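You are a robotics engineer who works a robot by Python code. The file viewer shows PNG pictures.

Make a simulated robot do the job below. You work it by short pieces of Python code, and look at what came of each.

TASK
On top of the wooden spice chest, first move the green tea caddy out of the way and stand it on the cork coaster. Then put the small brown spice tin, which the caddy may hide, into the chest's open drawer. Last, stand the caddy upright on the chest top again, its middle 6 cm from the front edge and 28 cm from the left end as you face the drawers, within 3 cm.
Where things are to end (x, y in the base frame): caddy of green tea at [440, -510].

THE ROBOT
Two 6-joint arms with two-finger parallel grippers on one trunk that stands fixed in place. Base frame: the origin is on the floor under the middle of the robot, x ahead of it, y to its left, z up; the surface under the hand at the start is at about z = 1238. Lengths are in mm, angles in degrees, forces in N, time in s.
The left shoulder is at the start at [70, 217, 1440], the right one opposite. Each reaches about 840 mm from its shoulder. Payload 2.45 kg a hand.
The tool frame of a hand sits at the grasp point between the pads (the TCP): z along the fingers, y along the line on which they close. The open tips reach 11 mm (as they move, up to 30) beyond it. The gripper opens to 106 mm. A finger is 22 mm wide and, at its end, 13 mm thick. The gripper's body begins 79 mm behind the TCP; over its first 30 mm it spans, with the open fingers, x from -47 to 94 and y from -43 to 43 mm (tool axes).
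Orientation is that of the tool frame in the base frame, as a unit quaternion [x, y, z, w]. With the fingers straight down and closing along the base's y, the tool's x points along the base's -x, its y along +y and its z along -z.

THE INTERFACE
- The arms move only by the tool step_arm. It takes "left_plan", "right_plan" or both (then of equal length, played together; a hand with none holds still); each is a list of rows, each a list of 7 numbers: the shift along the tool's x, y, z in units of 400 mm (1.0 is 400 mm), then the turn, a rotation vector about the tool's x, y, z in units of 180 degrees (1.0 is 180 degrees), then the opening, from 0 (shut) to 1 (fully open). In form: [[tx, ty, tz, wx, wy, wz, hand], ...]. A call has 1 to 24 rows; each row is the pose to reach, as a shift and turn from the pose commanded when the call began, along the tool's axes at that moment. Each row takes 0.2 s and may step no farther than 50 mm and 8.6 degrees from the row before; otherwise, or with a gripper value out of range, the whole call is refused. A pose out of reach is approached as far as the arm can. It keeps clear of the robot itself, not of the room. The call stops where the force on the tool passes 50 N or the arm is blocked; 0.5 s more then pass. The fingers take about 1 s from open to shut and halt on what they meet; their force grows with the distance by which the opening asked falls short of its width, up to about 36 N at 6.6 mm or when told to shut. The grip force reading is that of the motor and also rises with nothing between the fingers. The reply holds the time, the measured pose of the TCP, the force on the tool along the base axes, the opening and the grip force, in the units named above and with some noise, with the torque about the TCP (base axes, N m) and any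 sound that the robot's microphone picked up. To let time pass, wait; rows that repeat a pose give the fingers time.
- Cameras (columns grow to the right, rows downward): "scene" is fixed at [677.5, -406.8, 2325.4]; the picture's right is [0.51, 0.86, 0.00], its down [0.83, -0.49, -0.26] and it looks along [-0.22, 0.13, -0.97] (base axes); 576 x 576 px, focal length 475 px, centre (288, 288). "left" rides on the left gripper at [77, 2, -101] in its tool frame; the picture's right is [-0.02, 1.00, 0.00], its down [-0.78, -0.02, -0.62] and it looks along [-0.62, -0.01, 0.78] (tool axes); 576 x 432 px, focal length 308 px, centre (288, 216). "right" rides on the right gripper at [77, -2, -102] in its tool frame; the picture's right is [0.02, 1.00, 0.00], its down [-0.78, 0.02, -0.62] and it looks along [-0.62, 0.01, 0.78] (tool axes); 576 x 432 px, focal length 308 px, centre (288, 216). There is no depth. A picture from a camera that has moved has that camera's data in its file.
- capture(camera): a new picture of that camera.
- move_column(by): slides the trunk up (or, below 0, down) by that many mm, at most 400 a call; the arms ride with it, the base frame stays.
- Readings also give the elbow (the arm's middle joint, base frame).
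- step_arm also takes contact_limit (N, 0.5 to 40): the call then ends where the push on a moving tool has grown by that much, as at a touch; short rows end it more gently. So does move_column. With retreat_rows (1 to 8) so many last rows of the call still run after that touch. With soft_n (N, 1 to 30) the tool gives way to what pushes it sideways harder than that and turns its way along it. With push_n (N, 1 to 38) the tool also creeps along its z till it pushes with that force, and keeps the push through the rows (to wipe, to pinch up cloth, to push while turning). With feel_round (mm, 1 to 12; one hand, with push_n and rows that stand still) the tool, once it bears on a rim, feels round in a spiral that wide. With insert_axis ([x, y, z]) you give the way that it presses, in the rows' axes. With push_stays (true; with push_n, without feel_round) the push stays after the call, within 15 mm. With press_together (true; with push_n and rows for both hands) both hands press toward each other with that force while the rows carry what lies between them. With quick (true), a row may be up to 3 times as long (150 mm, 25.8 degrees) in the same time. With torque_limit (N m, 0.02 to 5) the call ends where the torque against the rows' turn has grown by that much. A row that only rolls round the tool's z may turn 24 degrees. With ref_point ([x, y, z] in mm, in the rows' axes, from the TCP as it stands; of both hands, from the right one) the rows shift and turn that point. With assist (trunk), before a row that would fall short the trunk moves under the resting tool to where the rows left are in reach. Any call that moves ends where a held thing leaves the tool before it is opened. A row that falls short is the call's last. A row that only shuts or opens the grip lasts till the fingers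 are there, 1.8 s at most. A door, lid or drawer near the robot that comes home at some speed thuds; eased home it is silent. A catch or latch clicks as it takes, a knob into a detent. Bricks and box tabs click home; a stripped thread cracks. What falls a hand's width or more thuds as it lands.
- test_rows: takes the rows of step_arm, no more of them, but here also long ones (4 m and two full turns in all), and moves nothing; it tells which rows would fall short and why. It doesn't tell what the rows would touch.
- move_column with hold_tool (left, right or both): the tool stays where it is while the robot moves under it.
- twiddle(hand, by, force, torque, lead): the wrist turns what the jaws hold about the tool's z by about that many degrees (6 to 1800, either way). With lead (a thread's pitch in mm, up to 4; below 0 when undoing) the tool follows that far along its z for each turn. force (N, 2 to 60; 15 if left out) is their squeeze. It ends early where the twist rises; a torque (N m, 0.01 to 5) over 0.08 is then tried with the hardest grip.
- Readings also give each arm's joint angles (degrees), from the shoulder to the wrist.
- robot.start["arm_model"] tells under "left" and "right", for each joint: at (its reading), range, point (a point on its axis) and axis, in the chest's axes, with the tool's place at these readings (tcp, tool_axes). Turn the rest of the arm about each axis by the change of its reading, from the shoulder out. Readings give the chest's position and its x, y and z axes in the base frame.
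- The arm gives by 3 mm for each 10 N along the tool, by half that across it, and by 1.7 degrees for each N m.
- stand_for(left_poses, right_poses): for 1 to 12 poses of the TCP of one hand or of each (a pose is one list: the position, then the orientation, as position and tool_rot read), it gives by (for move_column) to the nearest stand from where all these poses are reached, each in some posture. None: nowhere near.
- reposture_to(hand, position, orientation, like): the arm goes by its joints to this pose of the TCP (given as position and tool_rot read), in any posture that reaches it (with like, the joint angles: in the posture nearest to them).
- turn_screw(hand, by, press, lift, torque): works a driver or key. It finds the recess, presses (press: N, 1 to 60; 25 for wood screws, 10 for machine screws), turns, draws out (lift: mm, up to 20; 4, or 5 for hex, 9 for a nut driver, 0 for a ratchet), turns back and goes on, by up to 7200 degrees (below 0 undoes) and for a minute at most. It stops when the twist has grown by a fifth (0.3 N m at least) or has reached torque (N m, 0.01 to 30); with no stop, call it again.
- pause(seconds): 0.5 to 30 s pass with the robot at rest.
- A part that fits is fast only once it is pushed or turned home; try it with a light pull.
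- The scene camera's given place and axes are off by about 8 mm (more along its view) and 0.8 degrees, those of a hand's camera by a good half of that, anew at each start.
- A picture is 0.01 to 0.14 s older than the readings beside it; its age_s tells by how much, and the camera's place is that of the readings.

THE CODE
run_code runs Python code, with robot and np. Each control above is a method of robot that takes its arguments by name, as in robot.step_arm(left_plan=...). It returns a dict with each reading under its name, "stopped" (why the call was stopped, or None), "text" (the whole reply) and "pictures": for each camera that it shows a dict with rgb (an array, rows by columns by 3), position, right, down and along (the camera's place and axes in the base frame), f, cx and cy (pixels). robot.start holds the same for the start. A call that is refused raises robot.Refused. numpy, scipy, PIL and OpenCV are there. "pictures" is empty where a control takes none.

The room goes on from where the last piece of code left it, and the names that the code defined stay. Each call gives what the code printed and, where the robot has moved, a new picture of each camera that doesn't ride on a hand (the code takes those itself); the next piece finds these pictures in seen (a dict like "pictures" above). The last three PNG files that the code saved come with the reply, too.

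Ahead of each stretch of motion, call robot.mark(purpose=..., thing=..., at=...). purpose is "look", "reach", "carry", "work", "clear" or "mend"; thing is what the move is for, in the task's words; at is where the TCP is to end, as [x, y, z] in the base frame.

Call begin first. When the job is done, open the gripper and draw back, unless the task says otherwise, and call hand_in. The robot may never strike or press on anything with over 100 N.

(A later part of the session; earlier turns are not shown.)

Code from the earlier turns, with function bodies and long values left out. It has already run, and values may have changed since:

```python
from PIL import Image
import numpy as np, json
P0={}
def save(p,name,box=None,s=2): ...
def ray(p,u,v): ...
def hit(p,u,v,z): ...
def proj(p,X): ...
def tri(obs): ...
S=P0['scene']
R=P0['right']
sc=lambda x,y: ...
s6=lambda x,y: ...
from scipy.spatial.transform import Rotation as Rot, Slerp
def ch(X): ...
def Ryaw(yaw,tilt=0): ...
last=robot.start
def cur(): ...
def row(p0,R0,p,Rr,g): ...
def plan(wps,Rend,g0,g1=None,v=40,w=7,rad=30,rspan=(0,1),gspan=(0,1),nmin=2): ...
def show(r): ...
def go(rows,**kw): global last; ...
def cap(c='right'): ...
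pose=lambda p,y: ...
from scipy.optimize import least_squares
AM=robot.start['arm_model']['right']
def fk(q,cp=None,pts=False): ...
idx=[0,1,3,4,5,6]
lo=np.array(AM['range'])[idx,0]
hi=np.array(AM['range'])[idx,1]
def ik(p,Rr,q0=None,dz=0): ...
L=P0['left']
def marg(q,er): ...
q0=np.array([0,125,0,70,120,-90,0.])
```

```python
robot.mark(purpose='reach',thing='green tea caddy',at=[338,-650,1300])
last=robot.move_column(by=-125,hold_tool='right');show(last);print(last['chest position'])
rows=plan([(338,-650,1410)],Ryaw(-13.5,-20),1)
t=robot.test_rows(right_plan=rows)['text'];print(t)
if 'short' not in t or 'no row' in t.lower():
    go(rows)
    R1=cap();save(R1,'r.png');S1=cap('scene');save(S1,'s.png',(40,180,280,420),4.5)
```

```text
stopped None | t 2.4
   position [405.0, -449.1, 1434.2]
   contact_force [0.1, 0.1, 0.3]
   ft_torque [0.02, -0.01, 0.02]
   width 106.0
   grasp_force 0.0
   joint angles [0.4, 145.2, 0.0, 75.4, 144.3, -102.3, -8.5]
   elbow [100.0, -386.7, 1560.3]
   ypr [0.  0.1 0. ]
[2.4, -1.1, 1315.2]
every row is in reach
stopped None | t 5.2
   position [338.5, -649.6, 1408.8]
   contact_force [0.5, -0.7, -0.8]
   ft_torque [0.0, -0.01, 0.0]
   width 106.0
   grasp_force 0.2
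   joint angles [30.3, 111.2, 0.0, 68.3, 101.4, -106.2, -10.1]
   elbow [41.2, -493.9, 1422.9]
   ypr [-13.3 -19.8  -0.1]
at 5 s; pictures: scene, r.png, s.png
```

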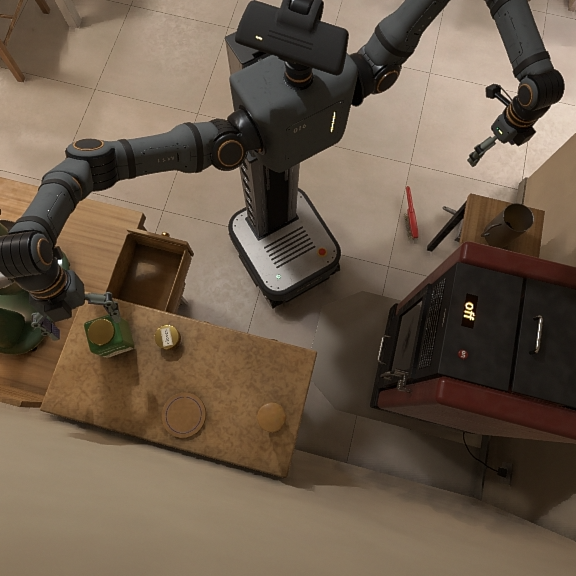

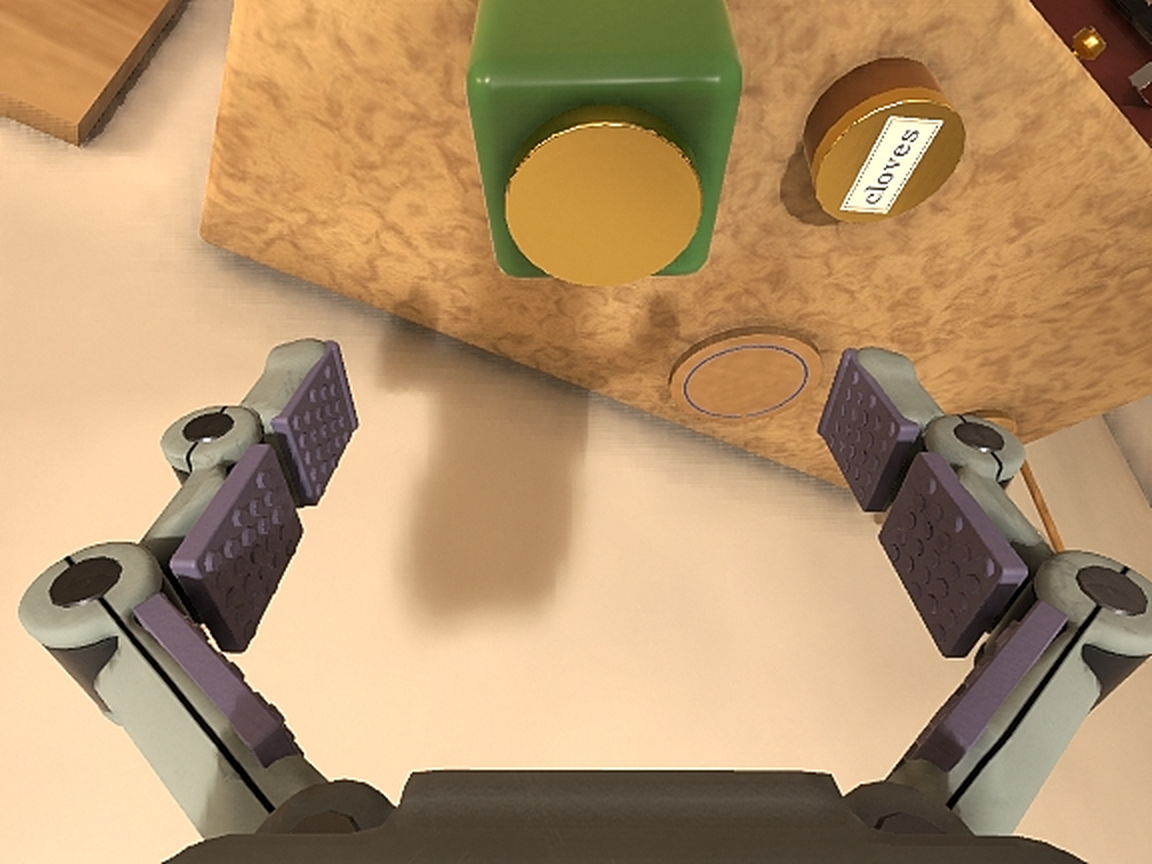

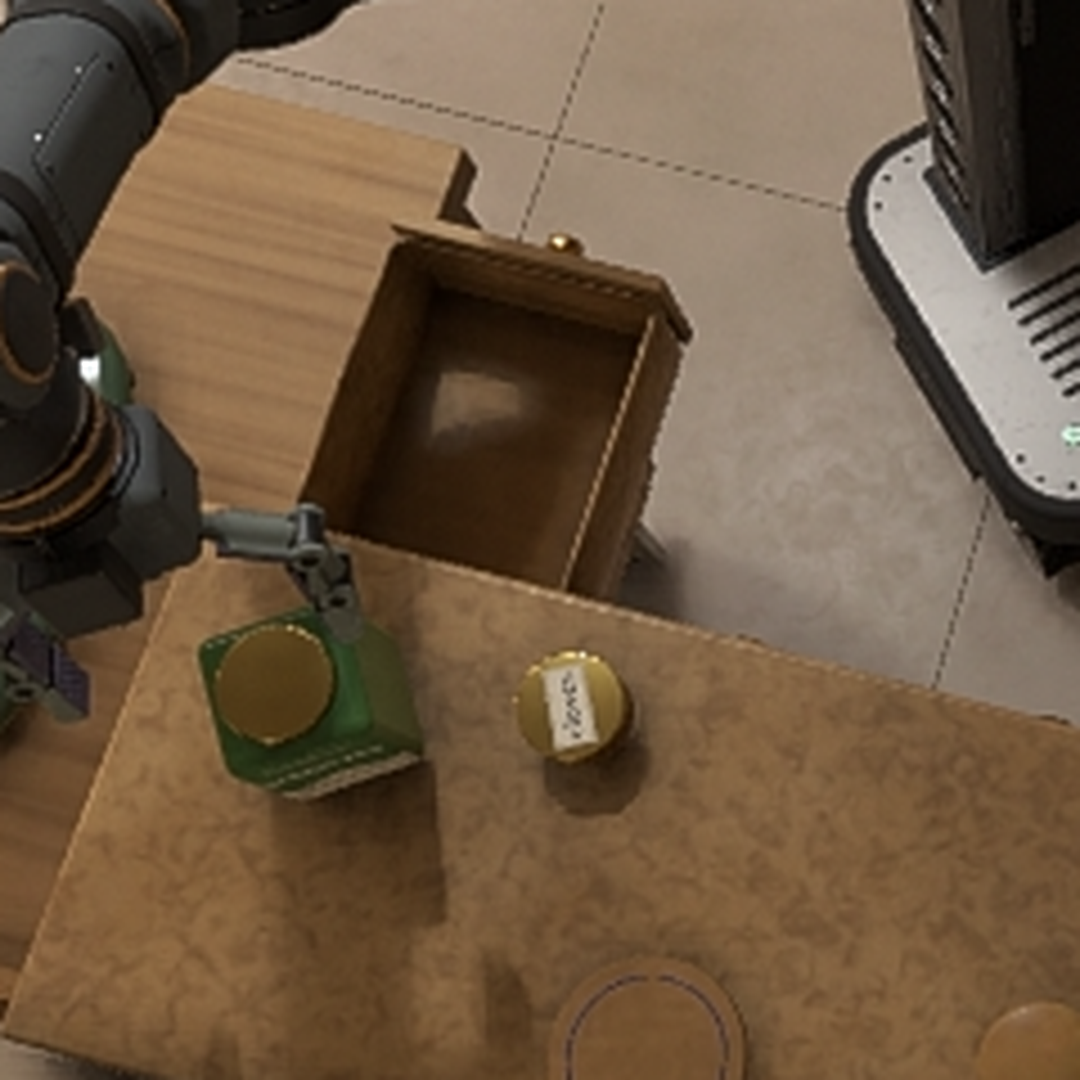

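```python
s45=lambda x,y:(40+x/4.5,180+y/4.5)
st1=last
TP={'R':(np.array(robot.start['right_position']),Rot.from_quat(robot.start['right_tool_rot'])),'R1':cur()}
PIC={'R':R,'R1':R1,'S':S}
h=lambda x,y:(x/2,y/2)
OBS={'tin':[('S',sc(584,409)),('R',h(353,161)),('R1',h(890,161))],
 'hour':[('S',sc(949,690)),('R',h(608,708))],
 'c2':[('S',sc(1109,461)),('R',h(842,473))],
 'c3':[('S',sc(1002,901)),('R',h(548,640))],
 'c4':[('S',sc(141,664)),('R1',h(200,238))],
 'lid':[('S',(70+371/12,300+384/12)),('R1',h(603,208))],
 'coaster':[('S',sc(644,683)),('R1',h(746,382))],
 'lab1':[('R',(666/4,215/4)),('R1',h(892,117)),('S',s6(603,770))],
 'lab2':[('R',(767/4,249/4)),('R1',h(944,118)),('S',s6(661,763))],
 'lab3':[('R',(744/4,440/4)),('R1',h(887,214)),('S',s6(678,871))],
 'lab4':[('R',(648/4,410/4)),('R1',h(840,211)),('S',s6(620,880))],
}
def corr(k,x):
    p=dict(PIC[k])
    if k[0]=='S': dt=x[0:3];dR=Rot.from_rotvec(np.radians(x[3:6]))
    else:
        Rt=TP[k][1];dt=Rt.apply(x[6:9]);dR=Rot.from_rotvec(Rt.apply(np.radians(x[9:12])))
    p['position']=p['position']+dt
    for a in('right','down','along'):p[a]=dR.apply(np.array(p[a]))
    return p
def BA():
    names=list(OBS)
    X0=np.concatenate([tri([(PIC[k],*uv) for k,uv in OBS[n]])[0] for n in names])
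    def res(x):
        cs={k:corr(k,x) for k in PIC};r=list(x[:3]/6)+list(x[3:6]/.5)+list(x[6:9]/3)+list(x[9:12]/.3)
        for i,n in enumerate(names):
            X=x[12+3*i:15+3*i]
            for k,uv in OBS[n]: r+=list((proj(cs[k],X)-uv)/.7)
            if n in('c2','c3','c4'): r.append((X[2]-1238)/2)
        p,Rt=TP['R1'];a=proj(cs['R1'],p+Rt.apply([10,-53,11]));b=proj(cs['R1'],p+Rt.apply([10,53,11]))
        r.append(((a[0]+b[0])/2-(338+843)/4)/.7)
        return np.array(r)
    s=least_squares(res,np.r_[np.zeros(12),X0])
    print('cost',s.cost,s.x[:12].round(2))
    PT={n:s.x[12+3*i:15+3*i] for i,n in enumerate(names)}
    for n in PT:print(n,PT[n])
    return s.x[:12],PT
XC,PT=BA()
Sc=corr('S',XC);R1c=corr('R1',XC)
for z in (1326,1330,1334): print(z,[hit(R1c,*h(*xy),z) for xy in [(470,75),(742,72),(706,276),(499,279)]])
print('c1',hit(Sc,*sc(297,252),1238))
for z in (1220,1200,1150,1100,1050,1000):
    print(z,[ch(hit(Sc,*s45(*xy),z))[:2] for xy in [(395,226),(660,277),(400,247),(652,318),(566,590),(303,492),(436,286),(352,530)]])
```

```text
cost 9.179015857173454 [ 1.4  2.2 -9.2  0.3 -0.4 -0.4 -4.1 -2.4  0.1 -0.1 -0.2  0.5]
tin [ 405.7 -544.7 1265.8]
hour [ 674.6 -430.3 1360. ]
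c2 [ 603.8 -273.9 1237. ]
c3 [ 797.2 -469.6 1238.1]
c4 [ 400.5 -859.4 1237.2]
lid [ 346.7 -647.3 1337.9]
coaster [ 572.9 -593.7 1243.5]
lab1 [ 385.4 -548.1 1267.8]
lab2 [ 391.3 -529.3 1266.2]
lab3 [ 430.  -541.4 1267.4]
lab4 [ 423.5 -560.7 1268.1]
1326 [array([ 310.7, -673.5, 1326. ]), array([ 324.2, -608.6, 1326. ]), array([ 390.4, -619.9, 1326. ]), array([ 376.9, -688.4, 1326. ])]
1330 [array([ 308.7, -672.4, 1330. ]), array([ 321.9, -609.1, 1330. ]), array([ 386.4, -620.2, 1330. ]), array([ 373.2, -686.9, 1330. ])]
1334 [array([ 306.8, -671.2, 1334. ]), array([ 319.6, -609.7, 1334. ]), array([ 382.3, -620.4, 1334. ]), array([ 369.5, -685.3, 1334. ])]
c1 [ 208.1 -664.  1238. ]
1220 [array([ 513.3, -170.8]), array([ 364.8, -178.1]), array([ 506.7, -159.9]), array([ 362. , -154.6]), array([361.1,  -0.3]), array([511.5, -16.7]), array([ 480.6, -143.3]), array([479.7,  -3.5])]
1200 [array([ 522. , -176.7]), array([ 370.8, -184.1]), array([ 515.3, -165.6]), array([ 368. , -160.2]), array([367. ,  -3.1]), array([520.1, -19.8]), array([ 488.7, -148.8]), array([487.8,  -6.4])]
1150 [array([ 543.8, -191.5]), array([ 385.8, -199.3]), array([ 536.8, -179.9]), array([ 382.9, -174.3]), array([381.8, -10.1]), array([541.8, -27.6]), array([ 509. , -162.3]), array([508. , -13.6])]
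1100 [array([ 565.6, -206.4]), array([ 400.8, -214.5]), array([ 558.3, -194.3]), array([ 397.7, -188.4]), array([396.7, -17.2]), array([563.5, -35.4]), array([ 529.3, -175.9]), array([528.3, -20.8])]
1050 [array([ 587.4, -221.2]), array([ 415.8, -229.7]), array([ 579.7, -208.6]), array([ 412.6, -202.5]), array([411.5, -24.3]), array([585.2, -43.2]), array([ 549.5, -189.5]), array([548.5, -28. ])]
1000 [array([ 609.1, -236.1]), array([ 430.8, -244.8]), array([ 601.2, -223. ]), array([ 427.5, -216.6]), array([426.3, -31.3]), array([606.9, -51. ]), array([ 569.8, -203.1]), array([568.7, -35.2])]
at 5 s; pictures: none, as the robot has not moved
```

```python
robot.mark(purpose='reach',thing='green tea caddy',at=[343,-647,1302])
last=robot.move_column(by=-90);show(last)
if not last['stopped']:
    rows=plan([(343,-646.7,1302)],Ryaw(-12.5,-20),1,0.85,nmin=3)
    rows+= [rows[-1][:6]+[58/106]]
    go(rows)
    R2=cap();save(R2,'r.png')
```

```text
stopped None | t 7.0
   position [337.0, -648.3, 1319.6]
   contact_force [0.1, 0.1, 0.3]
   ft_torque [0.0, 0.0, -0.02]
   width 106.0
   grasp_force 0.0
   joint angles [30.1, 111.5, 0.0, 68.2, 101.7, -106.2, -10.1]
   elbow [42.8, -492.6, 1333.9]
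   ypr [-13.3 -19.8  -0.1]
stopped None | t 8.9
   position [342.6, -648.7, 1303.1]
   contact_force [1.0, 0.5, 0.3]
   ft_torque [0.01, -0.01, 0.0]
   width 70.3
   grasp_force 35.7
   joint angles [35.2, 105.7, 0.0, 70.9, 95.8, -108.3, -8.6]
   elbow [49.8, -504.5, 1308.1]
   ypr [-13.  -20.1   0.4]
at 9 s; pictures: scene, r.png
```

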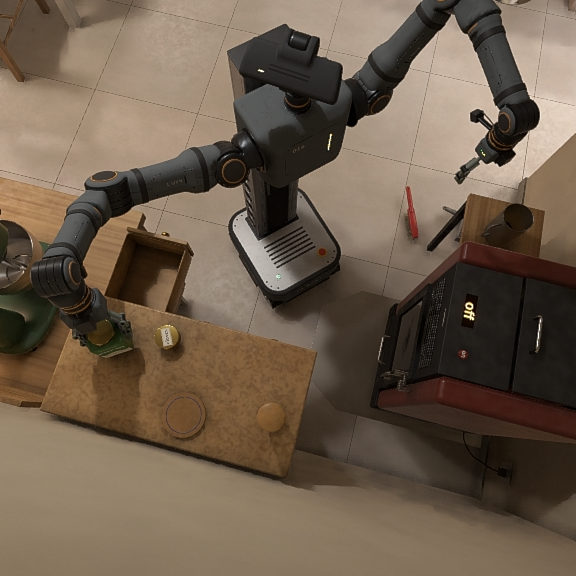

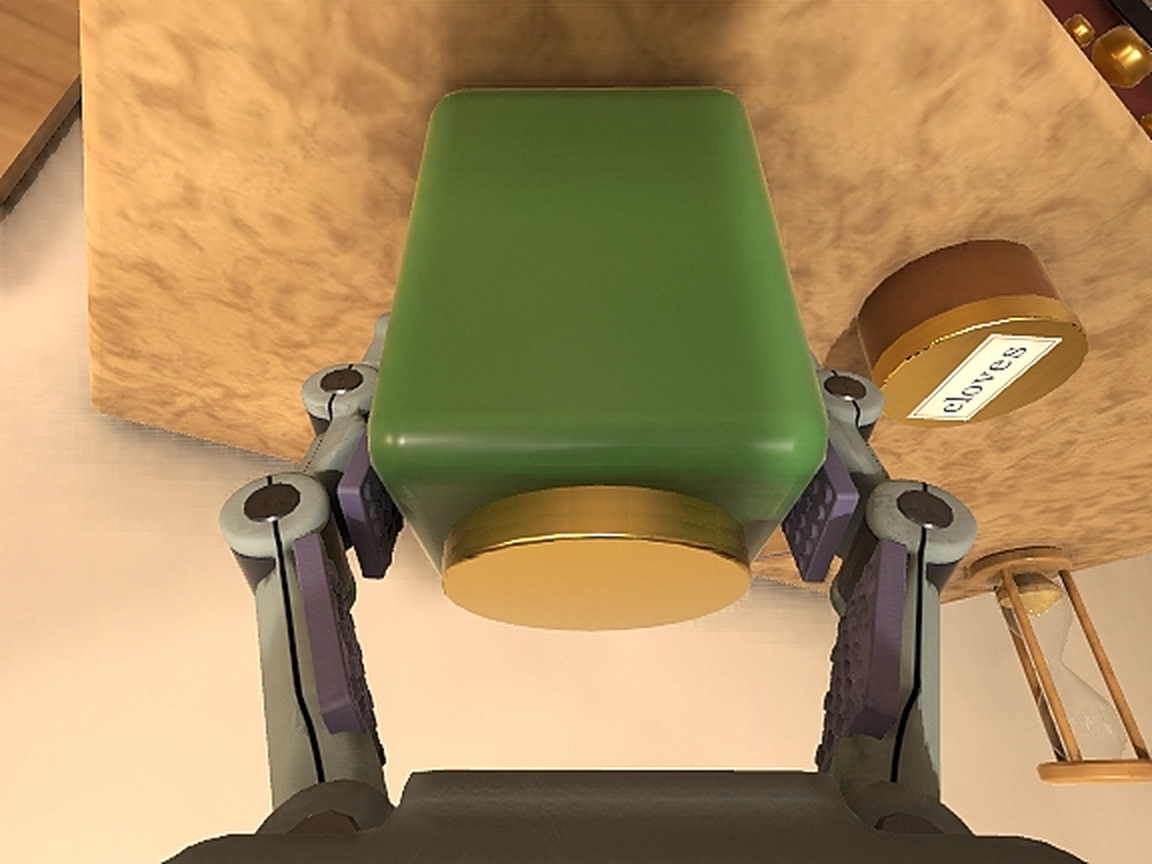

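```python
TP['R2']=cur();PIC['R2']=R2
OBS['lid'].append(('R2',h(596,587)));OBS['c4'].append(('R2',h(89,408)))
OBS['lab1'].append(('R2',h(996,334)));OBS['lab2'].append(('R2',h(1064,337)));OBS['lab3'].append(('R2',h(962,422)));OBS['lab4'].append(('R2',h(905,419)))
OBS['hour'].append(('R2',h(1105,774)))
XC,PT=BA()
G=58/106
robot.mark(purpose='carry',thing='green tea caddy',at=[569,-593,1309])
last=robot.move_column(by=80);show(last)
rows=plan([(568,-593,1350),(568,-593,1320)],Ryaw(-38,-20),G,rad=25,rspan=(0,.85))
t=robot.test_rows(right_plan=rows)['text'];print(t)
if 'every row' in t and not last['stopped']:
    go(rows)
    R3=cap();save(R3,'r.png');S3=cap('scene');save(S3,'s.png',(110,320,270,480),6)
```

```text
cost 25.5400219808579 [ -0.5   2.9 -10.7   0.1  -0.4  -0.6  -0.3  -0.9   2.1   0.4  -0.5   0.7]
tin [ 402.8 -546.2 1264.4]
hour [ 672.1 -431.3 1358.1]
c2 [ 601.2 -276.7 1235.9]
c3 [ 794.1 -472.6 1238.5]
c4 [ 396.2 -859.8 1237.9]
lid [ 341.8 -647.2 1338.8]
coaster [ 569.4 -596.  1242.2]
lab1 [ 382.2 -549.3 1266.9]
lab2 [ 388.3 -530.8 1265.8]
lab3 [ 427.4 -543.5 1266.2]
lab4 [ 420.6 -562.5 1267.1]
stopped None | t 10.5
   position [344.2, -649.0, 1382.4]
   contact_force [-0.2, 0.6, -1.8]
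   ft_torque [-0.03, 0.02, 0.0]
   width 70.3
   grasp_force 35.9
   joint angles [35.4, 105.5, 0.0, 71.0, 95.5, -108.3, -8.6]
   elbow [49.1, -505.7, 1387.0]
   ypr [-13.  -20.1   0.3]
every row is in reach
stopped None | t 13.0
   position [567.7, -590.9, 1319.7]
   contact_force [-0.2, -0.2, -2.4]
   ft_torque [0.04, -0.02, -0.01]
   width 70.3
   grasp_force 35.8
   joint angles [-30.9, 141.5, 0.0, 50.3, 142.5, -72.2, 15.0]
   elbow [215.2, -402.7, 1492.4]
   ypr [-37.6 -20.2  -0.1]
at 13 s; pictures: scene, r.png, s.png
```

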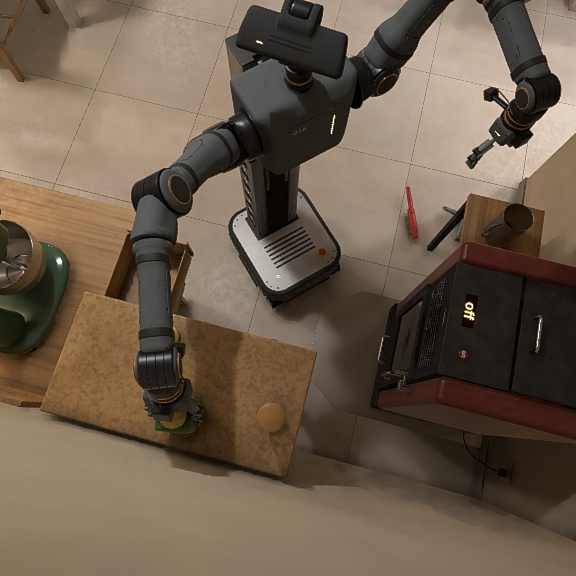

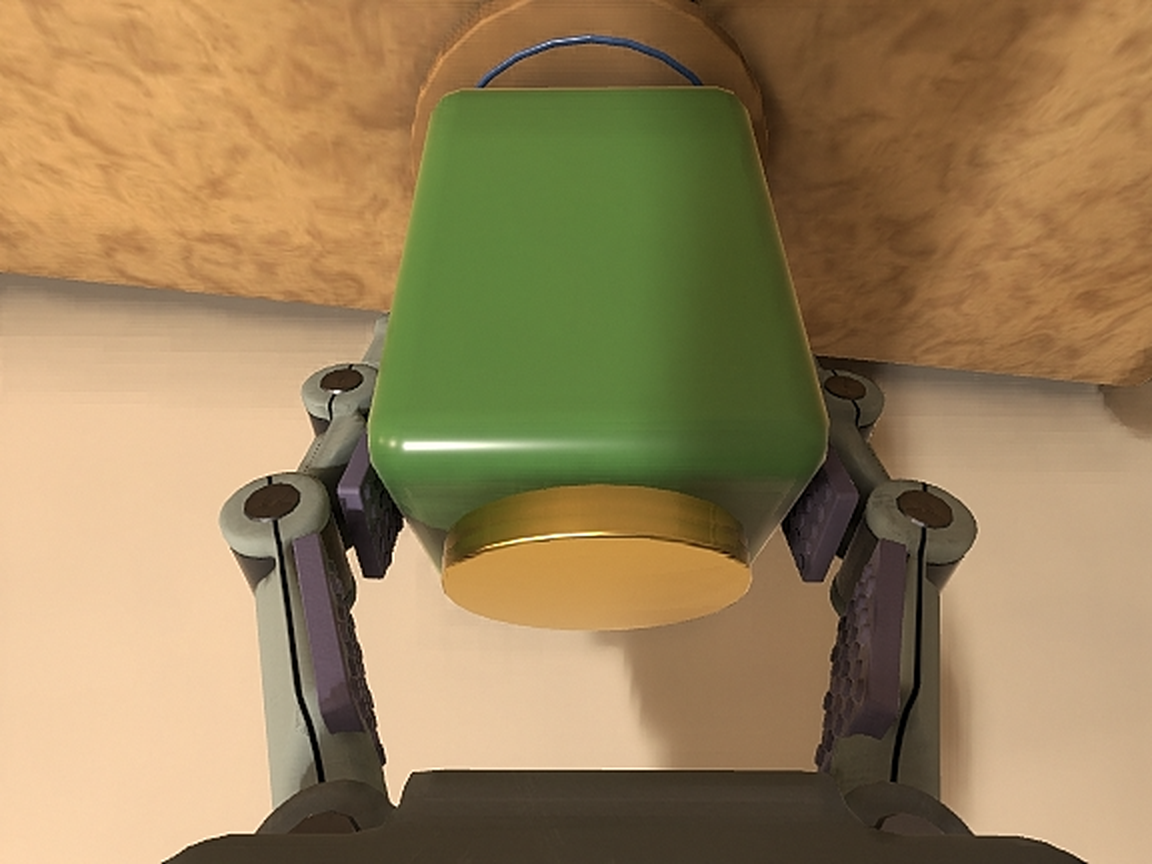

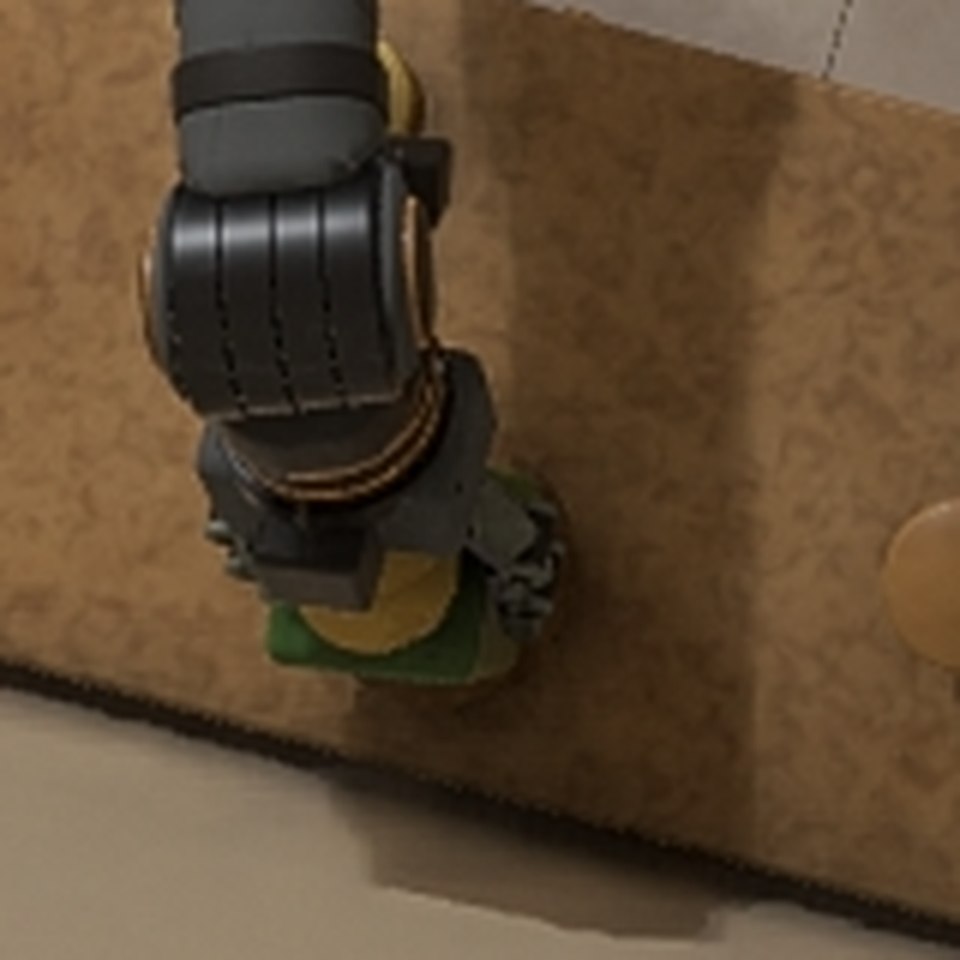

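```python
TP['R3']=cur();PIC['R3']=R3;R3c=corr('R3',XC)
def circ(P):
    P=np.array(P)[:,:2];A=np.c_[2*P,np.ones(len(P))];s=np.linalg.lstsq(A,(P**2).sum(1),rcond=None)[0];return s[:2],np.sqrt(s[2]+s[:2]@s[:2])
print(circ([hit(R3c,*h(*xy),1243) for xy in [(479,86),(510,60),(550,44),(592,39),(635,44),(675,60),(702,84)]]))
cc=circ([hit(R3c,*h(*xy),1243) for xy in [(412,160),(420,105),(445,55),(490,12),(690,12),(735,55),(760,100),(768,140)]]);print(cc)
print('caddy near bottom edge mid',hit(R3c,*h(590,88),1256)+35*np.array([np.cos(np.radians(-37.6)),np.sin(np.radians(-37.6)),0]))
rows=plan([(568.5,-593.5,1313),(568.5,-593.5,1303)],Ryaw(-37.6,-20.1),G,v=3,rad=2)
go(rows,contact_limit=4);
```

```text
(array([ 570.3, -593.5]), np.float64(38.606508907205196))
(array([ 568.5, -592.6]), np.float64(46.74285893592326))
caddy near bottom edge mid [ 569.7 -594.1 1256. ]
stopped stopped in row 8 (right hand): the force on the tool changed by as much as was asked; the commanded pose now lies on the row's line, as far along as the tool got | t 15.0
   position [567.0, -595.2, 1310.5]
   contact_force [0.2, -0.1, -1.0]
   ft_torque [-0.01, -0.02, 0.02]
   width 70.3
   grasp_force 36.2
   joint angles [-31.6, 140.9, 0.0, 50.9, 142.3, -71.0, 15.0]
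   elbow [218.2, -404.6, 1486.1]
   ypr [-37.6 -20.2  -0.1]
at 15 s; pictures: scene
```

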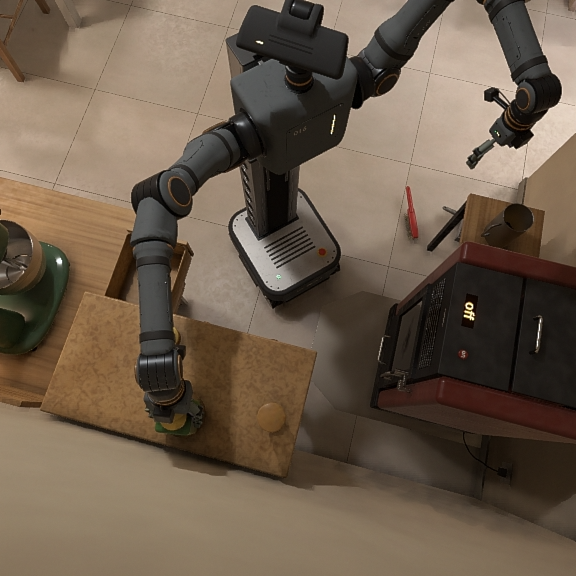

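```python
CADP,CADR=cur()
Sc=corr('S',XC);Rc=corr('R',XC);R1c=corr('R1',XC);R2c=corr('R2',XC)
c1=hit(Sc,*sc(297,252),1237);c2=PT['c2'].copy();print(c1,c2,np.linalg.norm(c1-c2))
C2=c2;e_=(c1-c2)*[1,1,0];e_/=np.linalg.norm(e_);n_=np.array([-e_[1],e_[0],0]);print(e_*100,n_*100,'target',C2+280*e_+60*n_)
def hitn(p,u,v,nn):
    o,d=ray(p,u,v);return o+d*(nn-(o-C2)@n_)/(d@n_)
r5=lambda x,y:(180+x/5,y/5)
for nn in (-5,-10,-15):
    print(nn,[ch(hitn(Rc,*r5(*xy),nn)) for xy in [(940,738),(872,593),(820,488),(497,222),(502,155)]])
print('knob L top',ch(tri([(Rc,*r5(940,738)),(R1c,*h(1090,42)),(R2c,*h(1079,30))])[0]),tri([(Rc,*r5(940,738)),(R1c,*h(1090,42)),(R2c,*h(1079,30))])[1])
X,er=tri([(Rc,*r5(940,738)),(R1c,*h(1090,42))]);print(ch(X),er)
X,er=tri([(Rc,*r5(497,222)),(R2c,*h(1122,56))]);print(ch(X),er)
for z in (1220,1200,1180,1150,1120,1100,1050):
    print(z,[ch(hit(Sc,*s45(*xy),z))[:2] for xy in [(565,246),(395,226),(660,277),(690,336),(400,247),(652,318),(566,590),(303,492),(436,286),(352,530)]])
im=np.asarray(S1['rgb']).astype(float);im=255*(im/255)**.6
save({'rgb':im},'s.png',(95,215,205,325),10)
```

```text
[ 204.1 -664.7 1237. ] [ 601.2 -276.7 1235.9] 555.169188429516
[-71.5 -69.9   0. ] [ 69.9 -71.5   0. ] target [ 442.9 -515.3 1235.9]
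-5 [array([  88.7,   -5. , 1115.8]), array([  95.8,   -5. , 1016.7]), array([106. ,  -5. , 929.9]), array([ 275.,   -5., 1115.]), array([ 276.7,   -5. , 1023.3])]
-10 [array([ 108.,  -10., 1151.]), array([ 114.4,  -10. , 1060.2]), array([123.8, -10. , 980.7]), array([ 278.6,  -10. , 1150.2]), array([ 280.2,  -10. , 1066.2])]
-15 [array([ 127.3,  -15. , 1186.1]), array([ 133.1,  -15. , 1103.7]), array([ 141.6,  -15. , 1031.5]), array([ 282.2,  -15. , 1185.4]), array([ 283.6,  -15. , 1109.1])]
knob L top [-57.8   6.8 812.7] [np.float64(34.58599290677806), np.float64(31.98095636539063), np.float64(48.04056186602984)]
[ -9.9   7.  919.2] [np.float64(17.264334113812243), np.float64(17.264334113812108)]
[ 277.8   -8.8 1142.7] [np.float64(0.16605145430872015), np.float64(0.16605145430886517)]
1220 [array([ 424. , -188.1]), array([ 517.1, -175.8]), array([ 368.6, -184.1]), array([ 342.9, -156. ]), array([ 510.5, -164.9]), array([ 365.7, -160.6]), array([363.6,  -6.5]), array([514.2, -21.8]), array([ 484.2, -148.6]), array([482.3,  -8.9])]
1200 [array([ 431.1, -194.2]), array([ 526. , -181.6]), array([ 374.7, -190.1]), array([ 348.5, -161.5]), array([ 519.2, -170.6]), array([ 371.8, -166.2]), array([369.6,  -9.3]), array([523. , -24.9]), array([ 492.4, -153.9]), array([490.5, -11.6])]
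1180 [array([ 438.2, -200.2]), array([ 534.8, -187.4]), array([ 380.8, -196.1]), array([ 354.1, -167. ]), array([ 527.9, -176.2]), array([ 377.8, -171.8]), array([375.7, -12. ]), array([531.7, -27.9]), array([ 500.6, -159.3]), array([498.6, -14.4])]
1150 [array([ 448.9, -209.3]), array([ 548. , -196.2]), array([ 390. , -205.1]), array([ 362.6, -175.2]), array([ 540.9, -184.7]), array([ 386.9, -180.1]), array([384.7, -16.1]), array([544.9, -32.4]), array([ 512.9, -167.3]), array([510.9, -18.6])]
1120 [array([ 459.6, -218.4]), array([ 561.2, -205. ]), array([ 399.1, -214.1]), array([ 371. , -183.4]), array([ 553.9, -193.1]), array([ 396. , -188.5]), array([393.7, -20.3]), array([558., -37.]), array([ 525.3, -175.3]), array([523.2, -22.8])]
1100 [array([ 466.7, -224.5]), array([ 570. , -210.8]), array([ 405.2, -220.1]), array([ 376.6, -188.9]), array([ 562.6, -198.8]), array([ 402., -194.]), array([399.7, -23. ]), array([566.8, -40. ]), array([ 533.5, -180.6]), array([531.4, -25.6])]
1050 [array([ 484.4, -239.7]), array([ 592.1, -225.4]), array([ 420.5, -235. ]), array([ 390.7, -202.6]), array([ 584.4, -212.9]), array([ 417.1, -207.9]), array([414.7, -29.9]), array([588.7, -47.6]), array([ 554., -194.]), array([551.8, -32.6])]
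at 15 s; pictures: s.png
```

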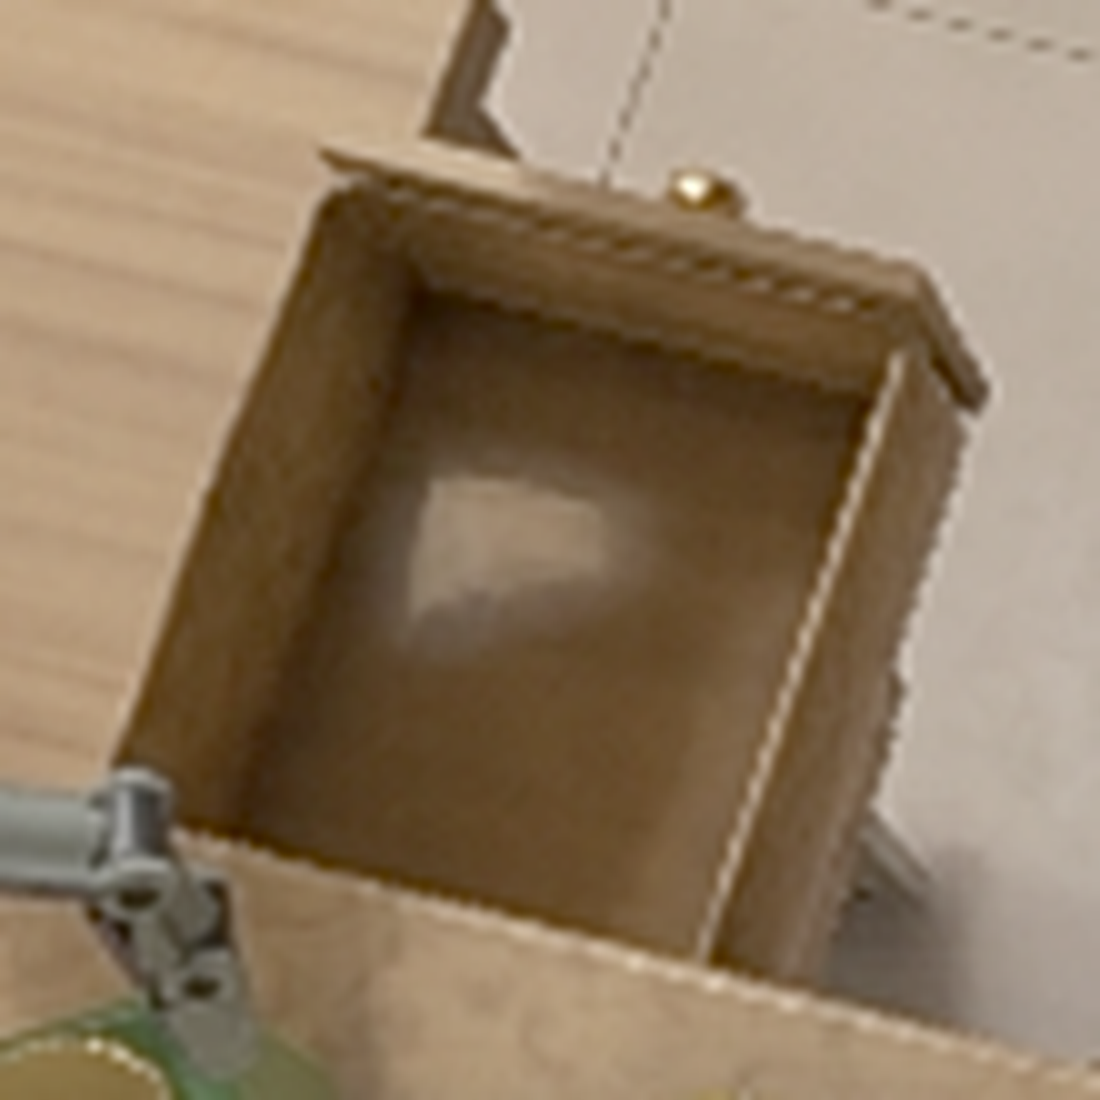

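```python
def tool_pt(k,uv,x):
    p=corr(k,XC);o,d=ray(p,*uv);T,Rt=TP[k];o=Rt.inv().apply(o-T);d=Rt.inv().apply(d);return o+d*(x-o[0])/d[0]
for k,pts in [('R1',[(333,341),(272,420),(270,355),(208,428),(163,440),(86,582),(20,605),(853,348),(905,355),(978,436),(1025,455),(1112,592)]),('R2',[(381,315),(341,379),(302,395),(272,502),(220,515),(845,387),(884,400),(926,509),(977,520)])]:
    for uv in pts: print(k,uv,tool_pt(k,h(*uv),11))
print(last['trunk travel left (down, up)'],last['chest position'])
DZ=last['trunk travel left (down, up)'][1]
def W(e,n,z): X=C2+e*e_+n*n_;X[2]=z;return X
qd=np.array([-20,105,0,80,100,-100,0.])
for (e,n,z) in [(434,-60,1155),(445,-70,1155),(445,-85,1155)]:
  print((e,n,z),W(e,n,z))
  for yaw in (15,30,44):
    for tilt in (30,35,40,45,50):
        q,er=ik(W(e,n,z),Ryaw(yaw,tilt),qd,DZ);print('  ',yaw,tilt,q,round(er,1))
```

```text
R1 (333, 341) [ 11.  -54.5  13.5]
R1 (272, 420) [ 11.  -56.6 -13.9]
R1 (270, 355) [ 11.  -65.5   7.7]
R1 (208, 428) [ 11.  -66.8 -16.3]
R1 (163, 440) [ 11.  -72.8 -19.7]
R1 (86, 582) [ 11.  -67.4 -49.1]
R1 (20, 605) [ 11.  -73.5 -52.8]
R1 (853, 348) [11.  55.5 13.2]
R1 (905, 355) [11.  65.5 10.6]
R1 (978, 436) [ 11.   67.3 -16.1]
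R1 (1025, 455) [ 11.   72.7 -21. ]
R1 (1112, 592) [ 11.   68.6 -48.8]
R2 (381, 315) [ 11.  -45.3  20.7]
R2 (341, 379) [ 11.  -46.5  -4.2]
R2 (302, 395) [ 11.  -51.9  -9.5]
R2 (272, 502) [ 11.  -46.9 -36.3]
R2 (220, 515) [ 11.  -53.2 -39. ]
R2 (845, 387) [11.  47.7 -4.7]
R2 (884, 400) [11.  53.5 -8.7]
R2 (926, 509) [ 11.   49.1 -36. ]
R2 (977, 520) [ 11.   55.6 -38.1]
[-778.0, 162.0] [3.0, -1.6, 1305.8]
(434, -60, 1155) [ 248.8 -537.1 1155. ]
   15 30 [-24.1  90.    0.   96.5  83.5 -99.7  -7.2] 35.3
   15 35 [ -24.6   90.     0.    97.2   82.8 -102.6   -6.5] 20.4
   15 40 [ -25.2   90.     0.    97.8   82.1 -105.5   -6. ] 5.7
   15 45 [-39.8 107.2   0.   96.1  97.  -93.4  -5.4] 0.0
   15 50 [-49.2 117.4   0.   92.8 105.9 -89.   -7. ] 0.0
   30 30 [-24.9  90.    0.  102.   76.5 -99.1 -15.3] 41.7
   30 35 [ -25.6   90.     0.   103.1   75.1 -102.   -14.1] 27.4
   30 40 [ -26.3   90.     0.   104.1   73.8 -104.9  -13.2] 13.1
   30 45 [ -31.7   96.6    0.   104.7   78.2 -101.9  -10.9] 0.0
   30 50 [-44.9 113.9   0.  102.2  91.6 -90.6  -8.6] 0.0
   44 30 [-26.2  90.    0.  107.   70.  -98.1 -22.7] 50.5
   44 35 [ -27.1   90.     0.   108.5   67.8 -101.   -21.1] 36.8
   44 40 [ -28.    90.     0.   109.8   65.9 -103.9  -19.8] 23.1
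   44 45 [ -29.    90.     0.   110.9   64.  -106.7  -18.8] 9.4
   44 50 [-38.6 103.9   0.  110.9  73.5 -98.  -12.8] 0.0
(445, -70, 1155) [ 234.  -537.6 1155. ]
   15 30 [-25.4  90.    0.   96.4  83.5 -99.6  -7.1] 46.2
   15 35 [ -25.8   90.     0.    97.1   82.7 -102.6   -6.4] 31.4
   15 40 [ -26.4   90.     0.    97.8   82.1 -105.4   -5.8] 16.6
   15 45 [ -27.1   90.     0.    98.3   81.5 -108.2   -5.3] 2.0
   15 50 [-44.3 110.3   0.   95.6  99.2 -93.7  -5.1] 0.0
   30 30 [-26.2  90.    0.  102.2  76.4 -99.1 -14.7] 52.6
   30 35 [ -26.9   90.     0.   103.4   75.  -102.1  -13.5] 38.3
   30 40 [ -27.6   90.     0.   104.4   73.7 -104.9  -12.6] 23.9
   30 45 [ -28.4   90.     0.   105.2   72.6 -107.7  -11.8] 9.6
   30 50 [-38.6 103.4   0.  104.9  82.7 -98.9  -8.3] 0.0
   44 30 [-27.6  90.    0.  107.4  69.7 -98.2 -21.8] 61.1
   44 35 [ -28.5   90.     0.   109.    67.6 -101.1  -20.1] 47.3
   44 40 [ -29.4   90.     0.   110.3   65.7 -104.   -18.7] 33.5
   44 45 [ -30.5   90.     0.   111.4   63.9 -106.8  -17.7] 19.6
   44 50 [ -31.6   90.     0.   112.3   62.2 -109.6  -16.9] 5.8
(445, -85, 1155) [ 223.5 -526.9 1155. ]
   15 30 [-26.3  90.    0.   98.8  83.6 -99.8  -4.6] 53.6
   15 35 [ -26.8   90.     0.    99.4   83.1 -102.7   -4. ] 38.6
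   15 40 [ -27.4   90.     0.    99.9   82.6 -105.5   -3.5] 23.7
   15 45 [ -28.    90.     0.   100.4   82.2 -108.3   -3. ] 9.0
   15 50 [-39.6 104.    0.   99.4  93.9 -98.7  -2.2] 0.0
   30 30 [-27.2  90.    0.  104.9  76.4 -99.5 -11.9] 58.9
   30 35 [ -27.9   90.     0.   105.9   75.2 -102.5  -10.8] 44.3
   30 40 [ -28.6   90.     0.   106.8   74.1 -105.3  -10. ] 29.8
   30 45 [ -29.4   90.     0.   107.5   73.1 -108.1   -9.3] 15.3
   30 50 [ -30.3   90.     0.   108.    72.1 -110.9   -8.8] 0.9
   44 30 [-28.7  90.    0.  110.4  69.5 -98.9 -18.6] 66.3
   44 35 [ -29.6   90.     0.   111.8   67.6 -101.8  -17.1] 52.3
   44 40 [ -30.5   90.     0.   112.9   65.8 -104.7  -15.9] 38.2
   44 45 [ -31.5   90.     0.   113.8   64.2 -107.5  -15. ] 24.0
   44 50 [ -32.6   90.     0.   114.6   62.6 -110.2  -14.2] 10.0
at 15 s; pictures: none, as the robot has not moved
```

```python
from PIL import ImageDraw
def overlay(p,pc,box,s,segs,name,gam=.6):
    im=np.asarray(p['rgb']).astype(float);im=Image.fromarray((255*(im/255)**gam).astype(np.uint8)).crop(box)
    im=im.resize((int(im.width*s),int(im.height*s)),Image.LANCZOS);d=ImageDraw.Draw(im)
    for a,b,c in segs:
        A=(proj(pc,a)-box[:2])*s;B=(proj(pc,b)-box[:2])*s;d.line([*A,*B],fill=c,width=1)
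    im.save(name)
import itertools
def boxsegs(f,xs,ys,zs,c):
    V=list(itertools.product(xs,ys,zs));return [(f(np.array(a,float)),f(np.array(b,float)),c) for a,b in itertools.combinations(V,2) if sum(np.array(a)!=np.array(b))==1]
T,Rt=TP['R1'];f=lambda v:T+Rt.apply(v)
overlay(S1,Sc,(0,230,130,350),8,boxsegs(f,(-47,30),(-43,43),(-109,-79),'red')+[(f([0,-55,13]),f([0,55,13]),'cyan')],'a.png')
T=np.array(robot.start['left_position']);Rt=Rot.from_quat(robot.start['left_tool_rot']);f=lambda v:T+Rt.apply(v)
overlay(S,Sc,(476,30,576,145),9,[],'b.png')
L3=cap('left');save(L3,'l.png')
```

```text
at 15 s; pictures: a.png, b.png, l.png
```

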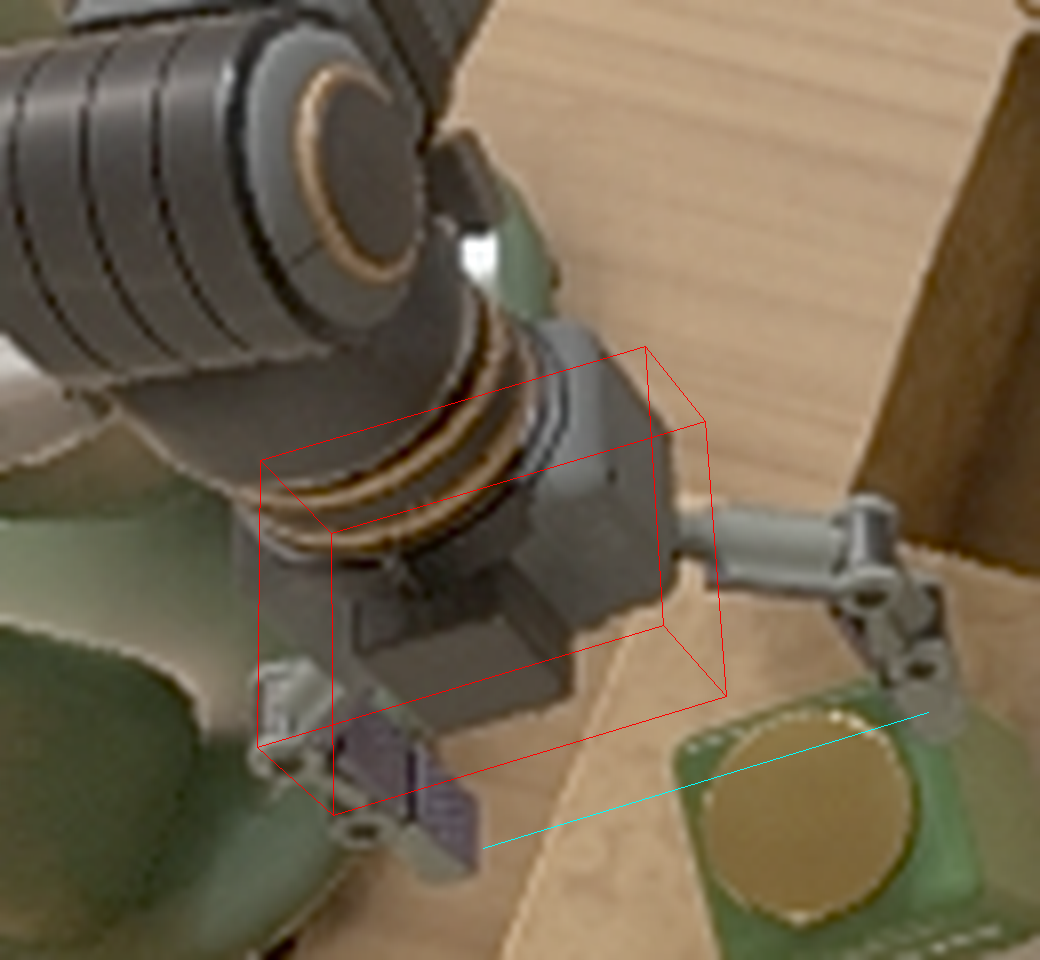

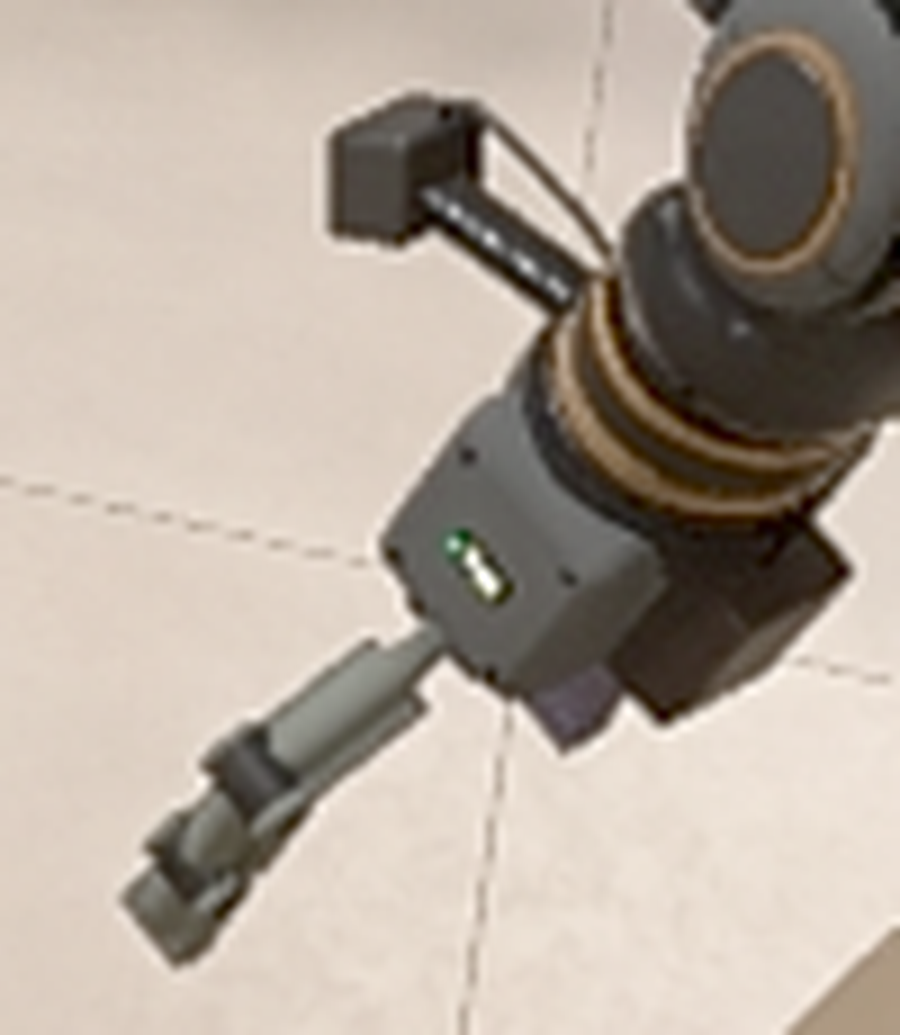

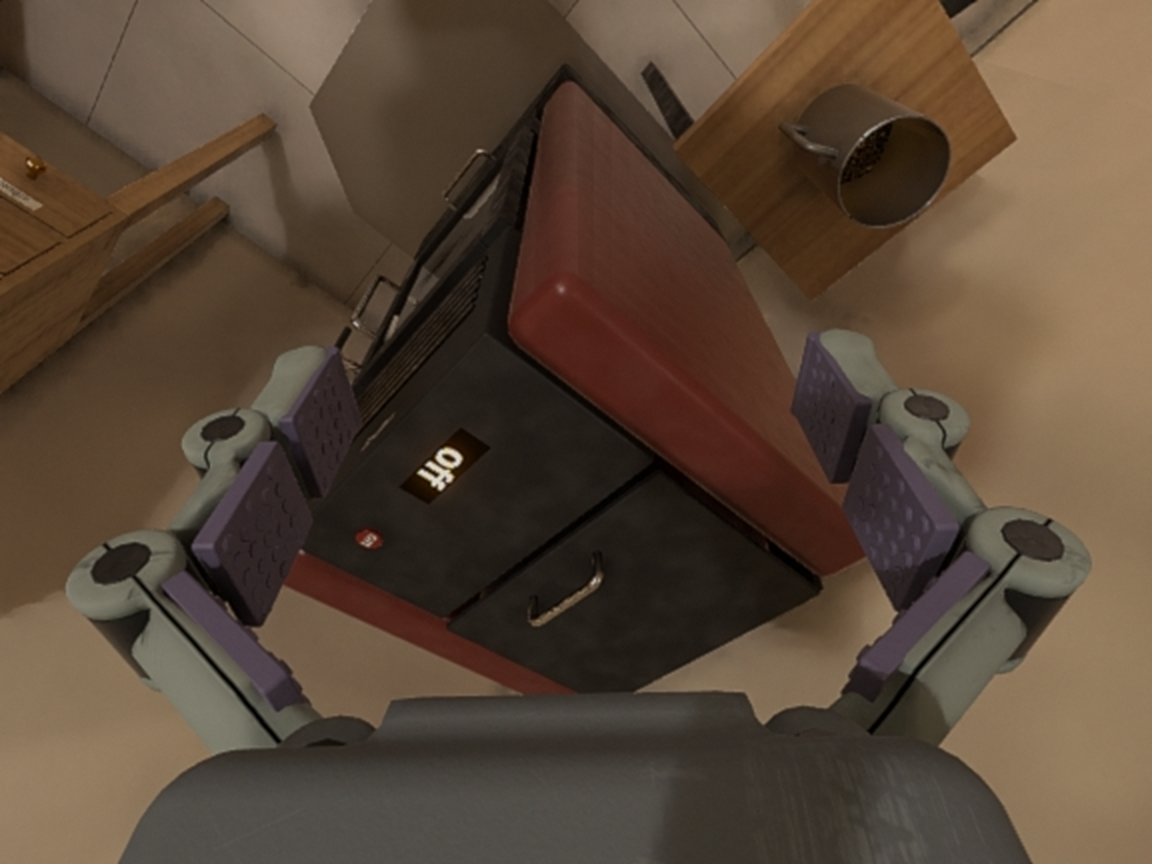

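```python
from scipy.optimize import minimize, differential_evolution
def bpts(xs,ys,zs,st=5):
    P=[]
    for a,b,c in boxsegs(lambda v:v,xs,ys,zs,0):
        P+=list(np.linspace(a,b,max(2,int(np.linalg.norm(a-b)/st)+1)))
    for x in xs:
        for y in np.arange(min(ys),max(ys),st):
            for z in np.arange(min(zs),max(zs),st):P.append([x,y,z])
    for x in np.arange(min(xs),max(xs),st):
        for y in np.arange(min(ys),max(ys),st):P.append([x,y,max(zs)])
    return np.array(P)
def grip_pts(w):
    P=[bpts((-22,22),(-21,21),(-86,-79)),bpts((-28,28),(-43,43),(-135,-85)),bpts((-47,-28),(-21,21),(-132,-88))]
    for s in(-1,1):
        P+=[bpts((-12,12),(s*w/2,s*(w/2+19)),(-45,3),4),bpts((-11,11),(s*w/2,s*(w/2+13)),(3,24),4),bpts((-12,12),(s*20,s*(w/2+14)),(-85,-45),4)]
    a=np.linspace(0,2*np.pi,30)
    for z in np.arange(-135,-265,-10): r=38 if z>-165 else 48;P.append(np.c_[r*np.cos(a),r*np.sin(a),np.full(30,z)])
    return np.vstack(P)
GP=grip_pts(62)
def sdf(P,lo_,hi_):
    d=np.maximum(np.array(lo_)-P,P-np.array(hi_));return np.linalg.norm(np.maximum(d,0),axis=1)+np.minimum(d.max(1),0)
DR=dict(eL=377,eR=520,nF=-168,rim=1195,fl=1118)
def clear(T,Rt,P=None,det=False):
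    X=T+Rt.apply(GP if P is None else P);Q=np.c_[(X-C2)@e_,(X-C2)@n_,X[:,2]];D=DR
    B={'top':((0,0,1216),(556,280,1238)),'front':((8,8,600),(548,280,1220)),'L':((D['eL']-6,D['nF'],D['fl']),(D['eL'],10,D['rim'])),'R':((D['eR'],D['nF'],D['fl']),(D['eR']+6,10,D['rim'])),'F':((D['eL']-10,D['nF']-18,D['fl']),(D['eR']+10,D['nF'],D['rim']+8))}
    c={k:round(float(sdf(Q,*b).min()),1) for k,b in B.items()}
    return c if det else min(c.values())
def reach(T,Rt,zs=1468.5):
    w=T+Rt.apply([0,0,-217])-np.array([70.5,-217.6,zs]);return np.hypot(np.hypot(w[0],w[2])-30,w[1]+298)-324
print(reach(W(434,-60,1155),Ryaw(44,45)),reach(W(434,-60,1155),Ryaw(15,40)))
def obj(x,z,ro):
    T=W(x[0],x[1],z);Rt=Rot.from_euler('z',x[2],degrees=True)*Rot.from_euler('x',ro,degrees=True)*Ryaw(0,x[3])
    tc=ch(T-12*np.array([np.cos(np.radians(x[2])),np.sin(np.radians(x[2])),0]))
    return -min(clear(T,Rt),reach(T,Rt)+1,tc[0]-27-DR['eL'],DR['eR']-tc[0]-27,tc[1]-27-DR['nF'])
for z in (1150,1157,1165,1175):
  for ro in (0,):
    s=differential_evolution(obj,[(400,500),(-140,-40),(-20,60),(25,60)],args=(z,ro),popsize=12,maxiter=50,seed=1,polish=False)
    print(z,ro,s.x,-s.fun,clear(W(s.x[0],s.x[1],z),Ryaw(s.x[2],s.x[3]),det=True))
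```

```text
-12.058890025331038 -7.6852441464584444
1150 0 [434.1 -95.   44.3  58.8] -1.3 {'top': 47.0, 'front': 53.0, 'L': -1.3, 'R': 59.6, 'F': 23.0}
1157 0 [439.3 -48.9  42.7  48.5] 1.4 {'top': 2.1, 'front': 5.7, 'L': 1.4, 'R': 54.1, 'F': 68.8}
1165 0 [442.3 -49.7  44.4  52.1] 4.6 {'top': 4.8, 'front': 7.7, 'L': 4.6, 'R': 51.9, 'F': 68.3}
1175 0 [442.8 -58.2  41.4  54.8] 8.5 {'top': 8.5, 'front': 14.0, 'L': 8.5, 'R': 49.1, 'F': 59.4}
at 15 s; pictures: none, as the robot has not moved
```

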